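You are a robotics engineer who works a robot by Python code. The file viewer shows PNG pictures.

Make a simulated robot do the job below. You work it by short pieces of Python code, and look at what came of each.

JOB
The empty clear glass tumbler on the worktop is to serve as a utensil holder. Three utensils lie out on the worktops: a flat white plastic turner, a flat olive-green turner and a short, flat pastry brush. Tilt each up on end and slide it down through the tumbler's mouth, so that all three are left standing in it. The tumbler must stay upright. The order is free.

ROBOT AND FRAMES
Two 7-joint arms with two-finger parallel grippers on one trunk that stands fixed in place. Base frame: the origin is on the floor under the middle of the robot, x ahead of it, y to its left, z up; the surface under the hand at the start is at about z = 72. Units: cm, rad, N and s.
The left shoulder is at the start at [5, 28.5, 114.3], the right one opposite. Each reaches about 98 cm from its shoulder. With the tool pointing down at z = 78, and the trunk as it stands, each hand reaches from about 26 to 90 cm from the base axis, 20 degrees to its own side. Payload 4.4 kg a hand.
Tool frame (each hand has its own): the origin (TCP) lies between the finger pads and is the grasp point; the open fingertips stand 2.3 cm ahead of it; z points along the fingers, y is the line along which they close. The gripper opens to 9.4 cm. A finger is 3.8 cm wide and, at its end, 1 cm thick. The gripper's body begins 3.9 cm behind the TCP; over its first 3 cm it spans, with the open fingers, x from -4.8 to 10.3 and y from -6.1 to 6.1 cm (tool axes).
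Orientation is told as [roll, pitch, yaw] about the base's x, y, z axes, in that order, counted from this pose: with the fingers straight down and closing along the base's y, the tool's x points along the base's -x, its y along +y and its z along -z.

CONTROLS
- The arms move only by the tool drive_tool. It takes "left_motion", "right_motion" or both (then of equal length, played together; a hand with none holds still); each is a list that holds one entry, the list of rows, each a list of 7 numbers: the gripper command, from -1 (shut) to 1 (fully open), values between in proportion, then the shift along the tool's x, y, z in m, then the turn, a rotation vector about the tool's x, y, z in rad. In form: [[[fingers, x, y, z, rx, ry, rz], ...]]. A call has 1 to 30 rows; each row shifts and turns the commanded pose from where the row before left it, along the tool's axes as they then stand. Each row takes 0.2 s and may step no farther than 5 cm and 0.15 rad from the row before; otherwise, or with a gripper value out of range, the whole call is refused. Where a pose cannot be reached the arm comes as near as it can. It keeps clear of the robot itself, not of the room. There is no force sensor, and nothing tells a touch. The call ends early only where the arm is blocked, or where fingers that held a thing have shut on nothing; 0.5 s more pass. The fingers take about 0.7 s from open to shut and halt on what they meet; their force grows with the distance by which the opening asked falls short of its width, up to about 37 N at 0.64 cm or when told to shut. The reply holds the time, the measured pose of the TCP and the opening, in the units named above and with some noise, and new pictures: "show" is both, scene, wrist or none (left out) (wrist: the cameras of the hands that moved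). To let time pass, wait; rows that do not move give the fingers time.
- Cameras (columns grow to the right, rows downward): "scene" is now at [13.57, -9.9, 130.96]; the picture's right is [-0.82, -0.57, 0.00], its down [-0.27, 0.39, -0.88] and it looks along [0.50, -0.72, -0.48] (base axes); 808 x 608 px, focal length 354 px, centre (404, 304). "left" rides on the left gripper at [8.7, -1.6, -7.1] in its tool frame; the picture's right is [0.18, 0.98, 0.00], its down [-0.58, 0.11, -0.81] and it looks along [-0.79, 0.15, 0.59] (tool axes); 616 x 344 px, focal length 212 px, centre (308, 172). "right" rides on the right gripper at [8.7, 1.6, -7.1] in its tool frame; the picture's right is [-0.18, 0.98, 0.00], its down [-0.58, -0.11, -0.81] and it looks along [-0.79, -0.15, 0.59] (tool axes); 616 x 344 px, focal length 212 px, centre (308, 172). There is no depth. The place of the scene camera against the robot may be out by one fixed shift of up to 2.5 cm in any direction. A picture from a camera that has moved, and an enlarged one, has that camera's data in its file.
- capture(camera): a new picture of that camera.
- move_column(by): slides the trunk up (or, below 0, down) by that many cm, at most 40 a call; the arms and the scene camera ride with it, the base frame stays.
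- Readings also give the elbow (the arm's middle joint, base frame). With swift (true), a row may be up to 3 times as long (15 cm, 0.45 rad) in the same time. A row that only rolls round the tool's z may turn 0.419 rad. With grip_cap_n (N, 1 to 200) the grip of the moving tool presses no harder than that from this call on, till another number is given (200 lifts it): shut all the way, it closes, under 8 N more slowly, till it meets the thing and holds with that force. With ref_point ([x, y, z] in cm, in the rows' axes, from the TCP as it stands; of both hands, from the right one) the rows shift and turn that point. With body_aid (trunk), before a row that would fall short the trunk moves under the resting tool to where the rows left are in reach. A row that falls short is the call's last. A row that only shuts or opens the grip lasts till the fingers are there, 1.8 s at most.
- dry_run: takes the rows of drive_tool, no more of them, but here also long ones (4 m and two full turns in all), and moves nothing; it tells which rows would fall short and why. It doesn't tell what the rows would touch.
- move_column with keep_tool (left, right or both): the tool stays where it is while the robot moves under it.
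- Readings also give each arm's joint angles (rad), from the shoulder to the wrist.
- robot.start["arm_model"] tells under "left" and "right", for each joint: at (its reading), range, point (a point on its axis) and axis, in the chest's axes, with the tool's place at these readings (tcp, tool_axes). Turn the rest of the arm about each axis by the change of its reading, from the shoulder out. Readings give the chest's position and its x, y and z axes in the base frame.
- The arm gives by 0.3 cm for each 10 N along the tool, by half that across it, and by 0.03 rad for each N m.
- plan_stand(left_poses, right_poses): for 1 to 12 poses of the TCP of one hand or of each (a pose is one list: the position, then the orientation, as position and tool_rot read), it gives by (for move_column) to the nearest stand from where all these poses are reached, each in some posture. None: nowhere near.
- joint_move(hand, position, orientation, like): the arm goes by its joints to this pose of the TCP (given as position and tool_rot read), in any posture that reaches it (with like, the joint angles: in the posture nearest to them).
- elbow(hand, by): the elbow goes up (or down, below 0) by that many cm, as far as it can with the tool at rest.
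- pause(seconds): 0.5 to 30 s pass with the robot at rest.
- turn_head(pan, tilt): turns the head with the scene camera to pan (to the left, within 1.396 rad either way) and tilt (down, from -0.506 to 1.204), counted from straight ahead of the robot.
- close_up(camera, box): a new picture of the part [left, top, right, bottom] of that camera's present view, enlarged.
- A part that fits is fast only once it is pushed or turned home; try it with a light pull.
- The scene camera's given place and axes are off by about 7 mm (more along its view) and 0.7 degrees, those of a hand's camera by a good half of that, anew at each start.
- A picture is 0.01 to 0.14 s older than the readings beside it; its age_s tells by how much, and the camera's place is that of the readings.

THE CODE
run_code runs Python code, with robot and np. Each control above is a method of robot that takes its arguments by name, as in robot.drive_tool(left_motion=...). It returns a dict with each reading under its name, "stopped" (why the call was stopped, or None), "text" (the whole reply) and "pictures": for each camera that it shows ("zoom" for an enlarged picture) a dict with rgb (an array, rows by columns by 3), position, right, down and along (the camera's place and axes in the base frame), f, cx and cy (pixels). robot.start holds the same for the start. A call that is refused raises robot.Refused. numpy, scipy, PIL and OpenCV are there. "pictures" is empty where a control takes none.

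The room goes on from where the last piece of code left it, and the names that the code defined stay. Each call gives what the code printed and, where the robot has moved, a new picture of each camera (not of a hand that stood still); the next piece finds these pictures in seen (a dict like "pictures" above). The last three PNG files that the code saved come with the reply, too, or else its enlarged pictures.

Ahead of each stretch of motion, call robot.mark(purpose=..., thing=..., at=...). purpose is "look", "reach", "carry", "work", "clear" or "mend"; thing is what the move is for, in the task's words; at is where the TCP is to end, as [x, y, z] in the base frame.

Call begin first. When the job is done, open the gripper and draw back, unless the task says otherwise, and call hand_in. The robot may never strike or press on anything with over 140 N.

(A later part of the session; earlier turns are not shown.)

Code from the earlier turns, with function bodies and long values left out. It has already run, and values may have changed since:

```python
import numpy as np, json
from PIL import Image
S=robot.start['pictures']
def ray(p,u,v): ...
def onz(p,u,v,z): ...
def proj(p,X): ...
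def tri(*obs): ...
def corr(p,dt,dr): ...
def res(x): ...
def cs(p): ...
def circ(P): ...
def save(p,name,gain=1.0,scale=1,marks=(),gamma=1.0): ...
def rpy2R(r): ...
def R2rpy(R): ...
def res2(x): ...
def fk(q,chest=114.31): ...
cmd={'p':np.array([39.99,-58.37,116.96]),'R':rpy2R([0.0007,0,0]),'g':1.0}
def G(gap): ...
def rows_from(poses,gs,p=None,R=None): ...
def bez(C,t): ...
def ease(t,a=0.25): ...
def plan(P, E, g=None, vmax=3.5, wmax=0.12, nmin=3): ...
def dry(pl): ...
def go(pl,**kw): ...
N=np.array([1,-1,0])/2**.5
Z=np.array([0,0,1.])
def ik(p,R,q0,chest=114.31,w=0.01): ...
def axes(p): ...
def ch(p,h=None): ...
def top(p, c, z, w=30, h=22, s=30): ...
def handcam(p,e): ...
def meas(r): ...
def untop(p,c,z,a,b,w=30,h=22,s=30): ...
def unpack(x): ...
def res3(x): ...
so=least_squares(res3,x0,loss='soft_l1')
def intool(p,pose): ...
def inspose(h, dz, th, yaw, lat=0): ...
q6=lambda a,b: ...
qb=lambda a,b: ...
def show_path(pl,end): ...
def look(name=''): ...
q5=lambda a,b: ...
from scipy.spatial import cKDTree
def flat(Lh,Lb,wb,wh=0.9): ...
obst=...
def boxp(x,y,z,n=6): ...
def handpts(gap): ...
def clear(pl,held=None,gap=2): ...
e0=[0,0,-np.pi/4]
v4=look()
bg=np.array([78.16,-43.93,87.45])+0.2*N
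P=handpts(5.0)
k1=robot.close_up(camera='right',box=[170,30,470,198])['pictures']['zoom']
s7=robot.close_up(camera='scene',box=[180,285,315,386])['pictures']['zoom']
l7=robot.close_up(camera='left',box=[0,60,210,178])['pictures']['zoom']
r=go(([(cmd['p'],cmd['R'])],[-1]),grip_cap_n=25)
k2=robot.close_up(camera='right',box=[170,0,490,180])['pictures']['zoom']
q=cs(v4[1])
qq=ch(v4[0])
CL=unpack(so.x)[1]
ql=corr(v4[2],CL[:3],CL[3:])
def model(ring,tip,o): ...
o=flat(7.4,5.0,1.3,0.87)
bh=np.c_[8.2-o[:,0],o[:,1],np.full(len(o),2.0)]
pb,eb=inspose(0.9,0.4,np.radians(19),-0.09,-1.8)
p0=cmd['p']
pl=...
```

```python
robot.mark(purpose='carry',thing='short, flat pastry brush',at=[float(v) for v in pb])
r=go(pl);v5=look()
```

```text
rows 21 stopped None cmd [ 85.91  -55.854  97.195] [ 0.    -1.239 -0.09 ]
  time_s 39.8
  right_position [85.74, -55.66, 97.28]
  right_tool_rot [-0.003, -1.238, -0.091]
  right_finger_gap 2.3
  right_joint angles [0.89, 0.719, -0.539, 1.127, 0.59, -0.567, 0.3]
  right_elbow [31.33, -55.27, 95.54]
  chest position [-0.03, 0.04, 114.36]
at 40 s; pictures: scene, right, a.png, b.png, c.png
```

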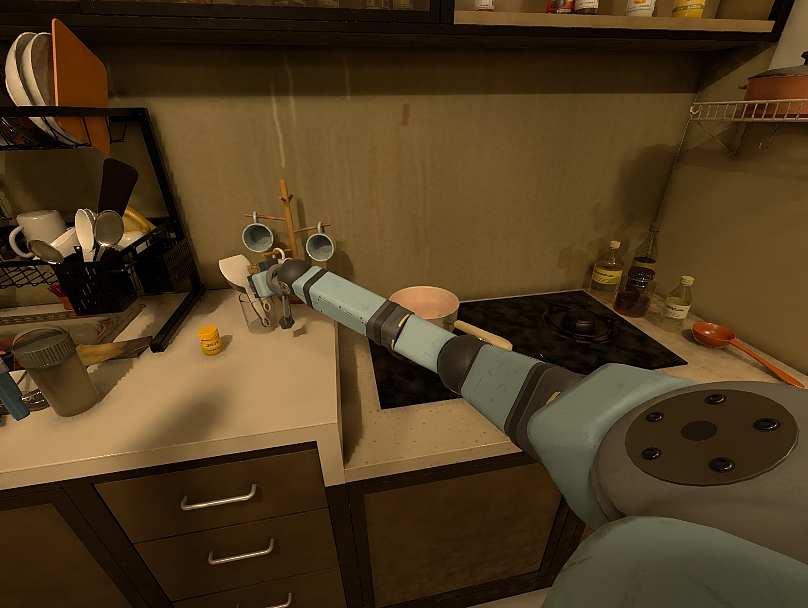

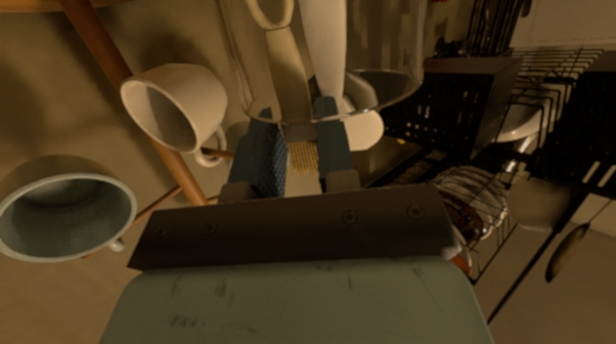

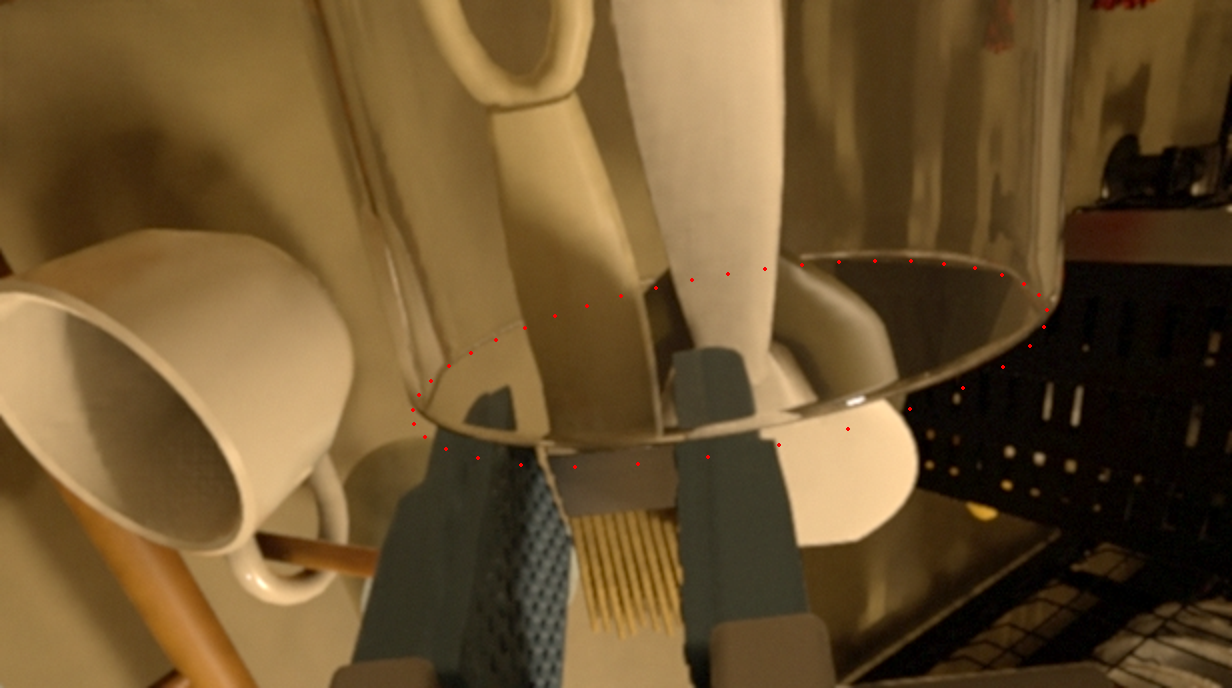

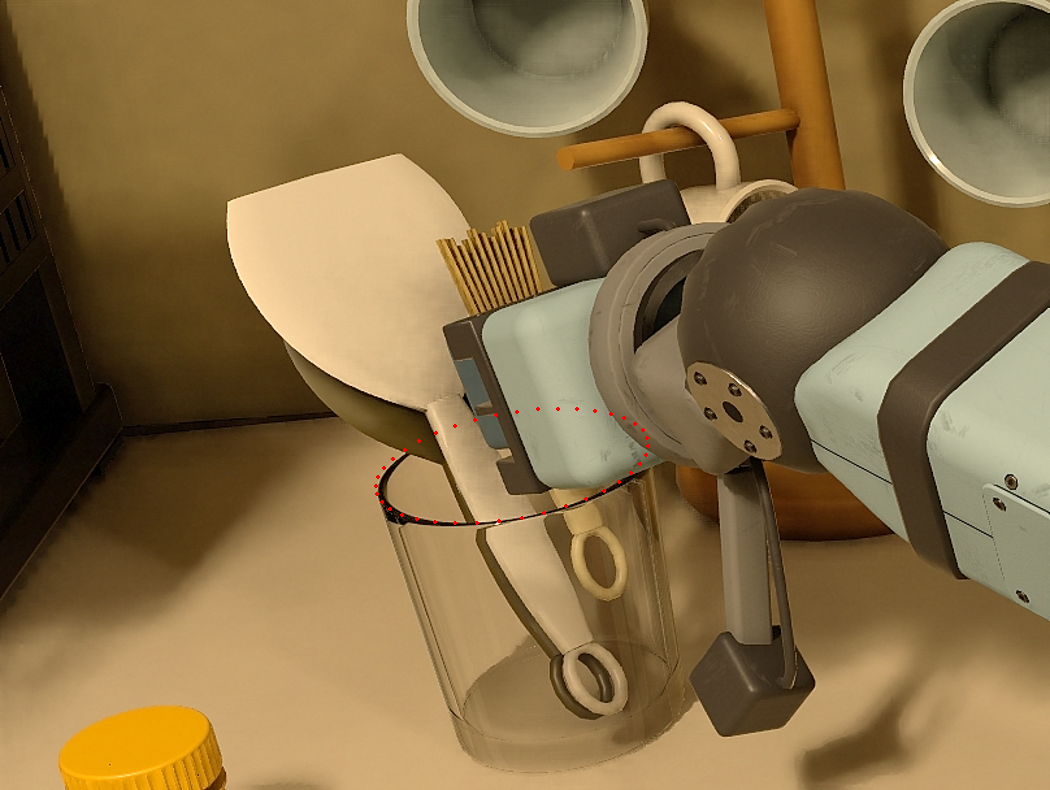

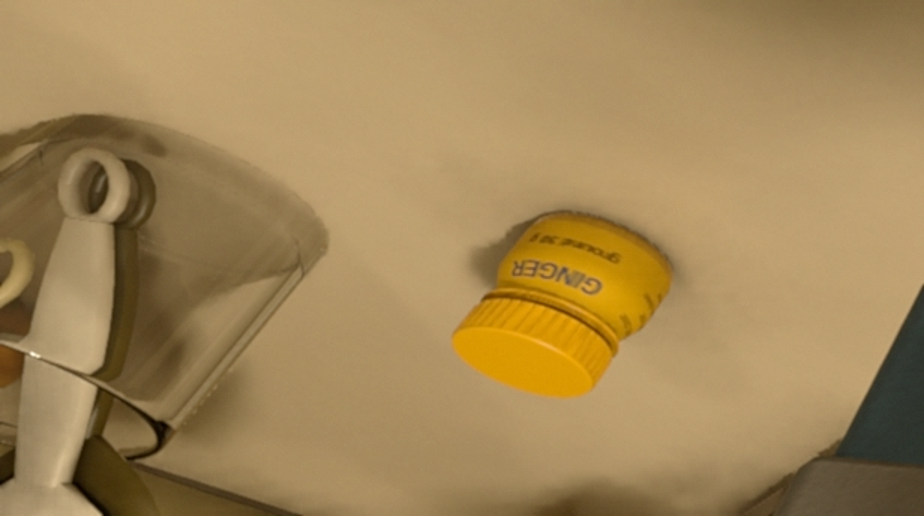

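```python
robot.mark(purpose='clear',thing='short, flat pastry brush',at=[71.0,-55.5,103.0])
gaps=[3.0,3.8,4.6]
r=go(([(cmd['p'],cmd['R'])]*len(gaps),[G(g) for g in gaps]))
v6=look()
```

```text
rows 3 stopped None cmd [ 85.91  -55.854  97.195] [ 0.    -1.239 -0.09 ]
  time_s 41.2
  right_position [85.79, -55.75, 97.08]
  right_tool_rot [0.0, -1.236, -0.086]
  right_finger_gap 4.61
  right_joint angles [0.892, 0.723, -0.545, 1.124, 0.611, -0.559, 0.284]
  right_elbow [30.95, -55.49, 95.17]
  chest position [-0.04, 0.04, 114.36]
at 41 s; pictures: scene, right, a.png, b.png, c.png
```

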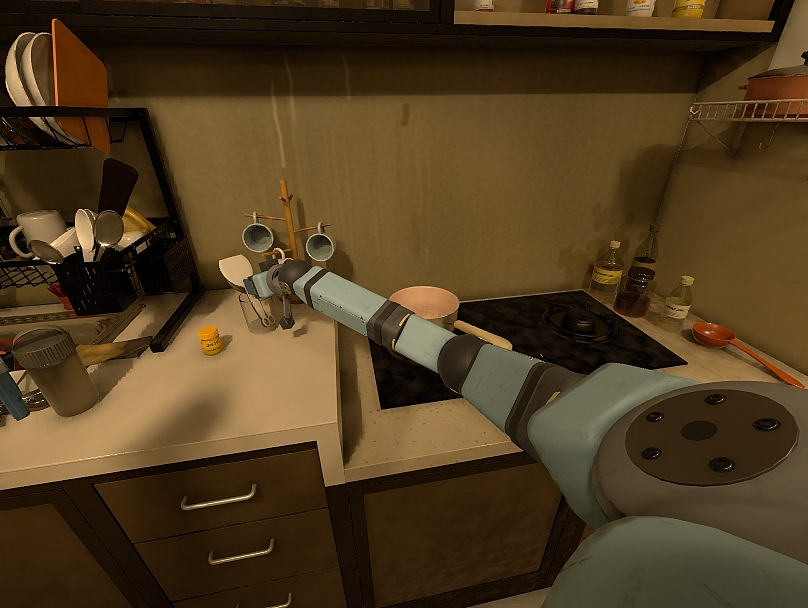

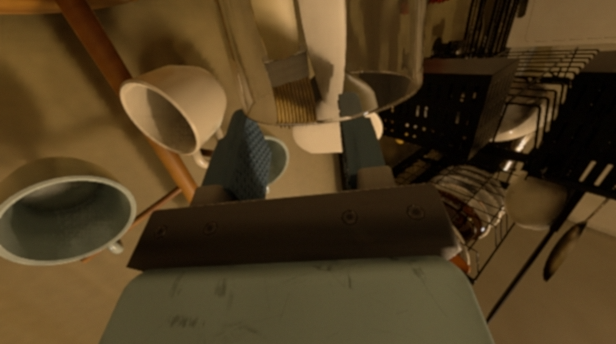

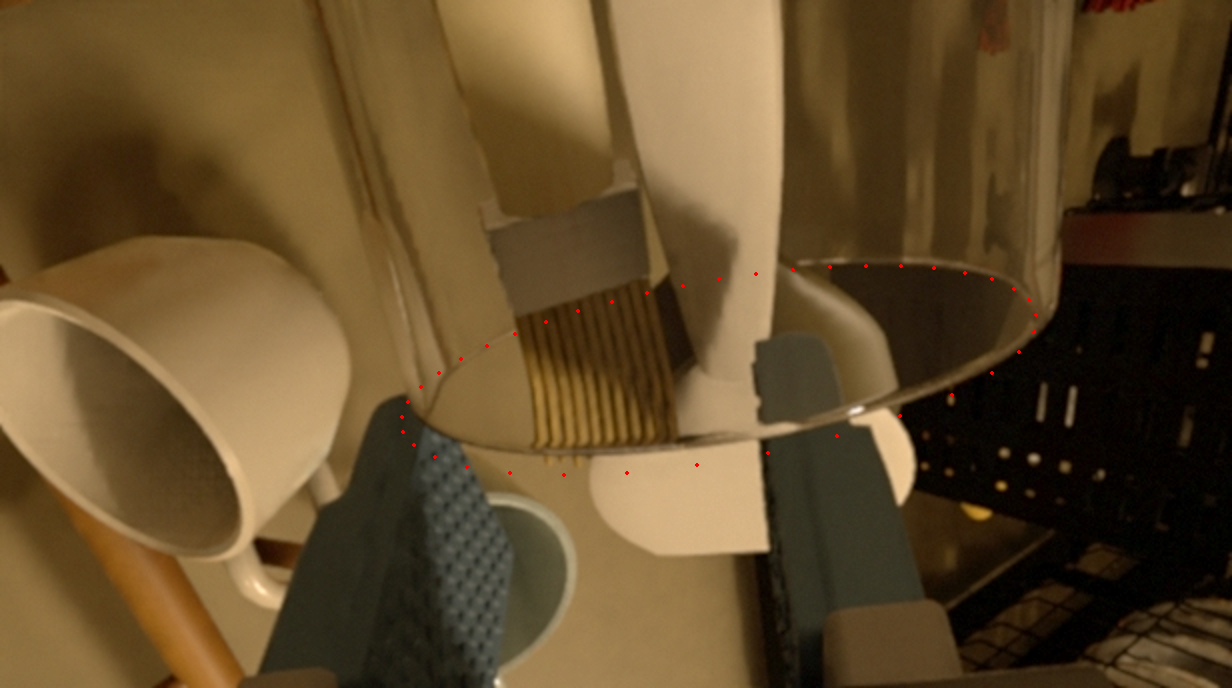

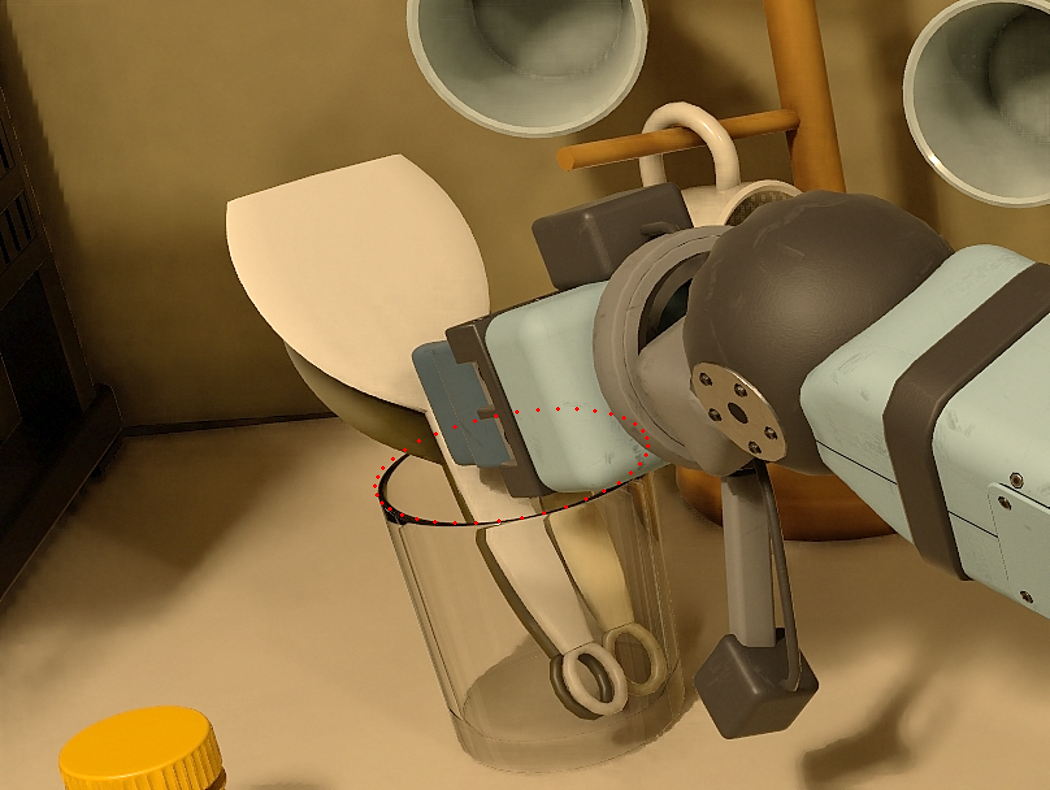

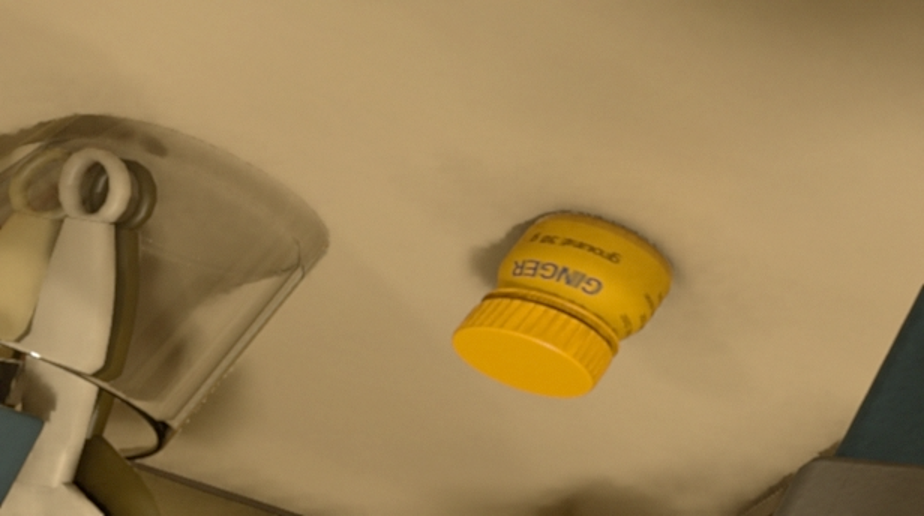

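```python
p0=cmd['p']
pl=plan([p0+[-5,.4,3.5],[68,-56,104]],[[0,-1.1,-0.12]],g=1.0,vmax=3.2)
n=len(pl[0]);pl=(pl[0],[cmd['g']+(1-cmd['g'])*np.clip((i-1)/(n-3),0,1) for i in range(n)])
clear(pl,gap=5)
robot.mark(purpose='clear',thing='short, flat pastry brush',at=[68.0,-56.0,104.0])
r=go(pl)
import time;time.sleep(2)
e1=robot.close_up(camera='scene',box=[190,245,325,346])['pictures']['zoom'];save(e1,'a.png',1.5,1.3,gamma=.8)
e2=robot.capture(camera='scene')['pictures']['scene']
Image.fromarray(np.clip(np.abs(e2['rgb'].astype(int)-S['scene']['rgb'])*3,0,255).astype(np.uint8)).save('b.png')
```

```text
hand {'glass': (0.6, 0), 'olive': (2.2, 0), 'peg': (4.3, 0), 'wmug': (4.3, 0), 'bmug': (7.2, 0), 'jar': (9.6, 0), 'white': (1.7, 0)} lowest [ 3.6  4.8  6.3  7.5  8.7  9.7 10.7 11.3 11.5]
rows 9 stopped None cmd [ 68. -56. 104.] [-0.   -1.1  -0.12]
  time_s 43.7
  right_position [68.08, -55.95, 103.95]
  right_tool_rot [-0.007, -1.098, -0.118]
  right_finger_gap 9.42
  right_joint angles [0.606, 1.124, -0.398, 1.768, 0.689, -0.911, 0.6]
  right_elbow [17.36, -66.19, 100.12]
  chest position [0.02, 0.02, 114.38]
at 44 s; pictures: scene, right, a.png, b.png
```

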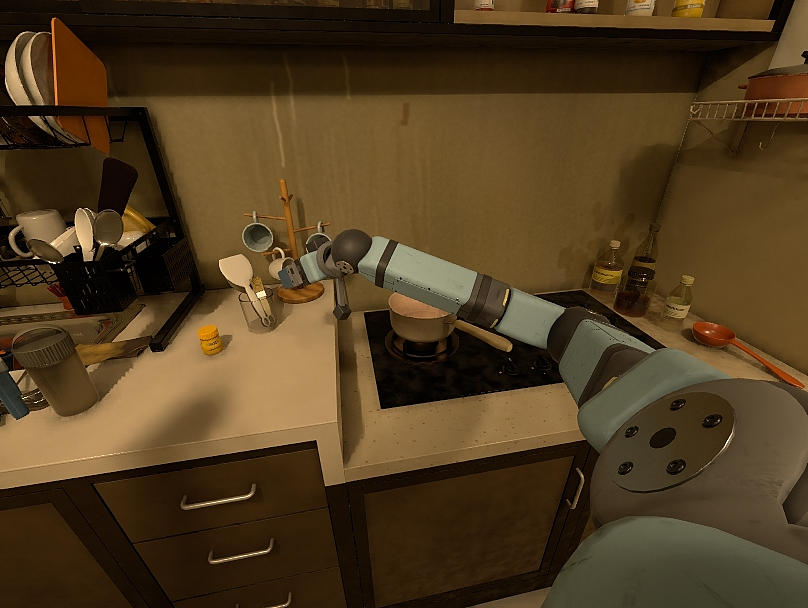

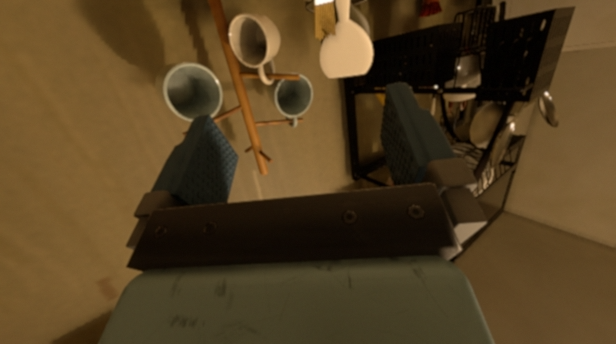

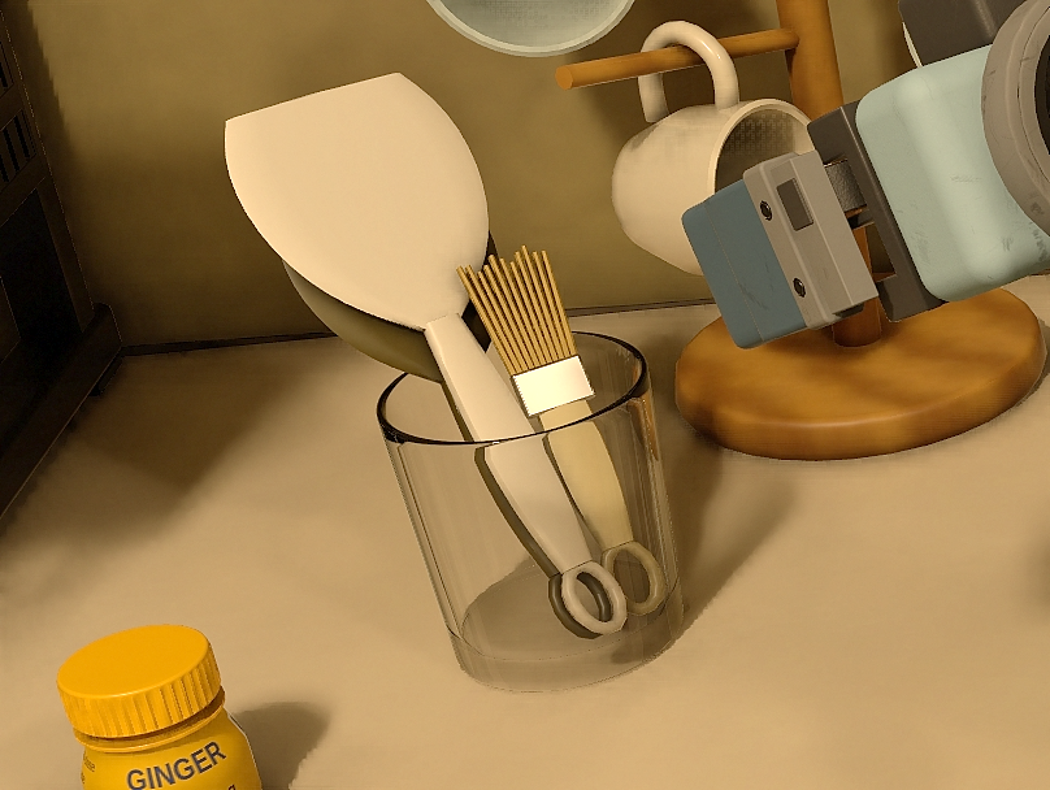

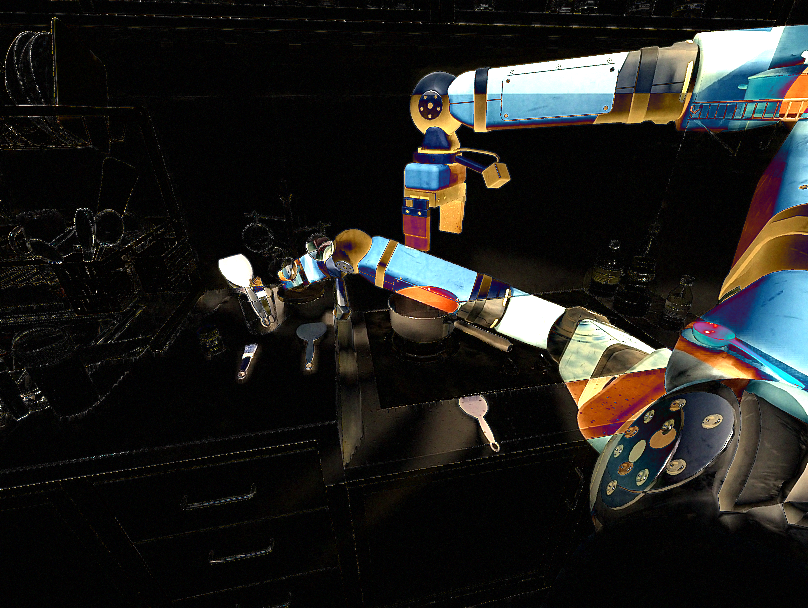

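Request:
hand_in()

```text
Handed in.
```

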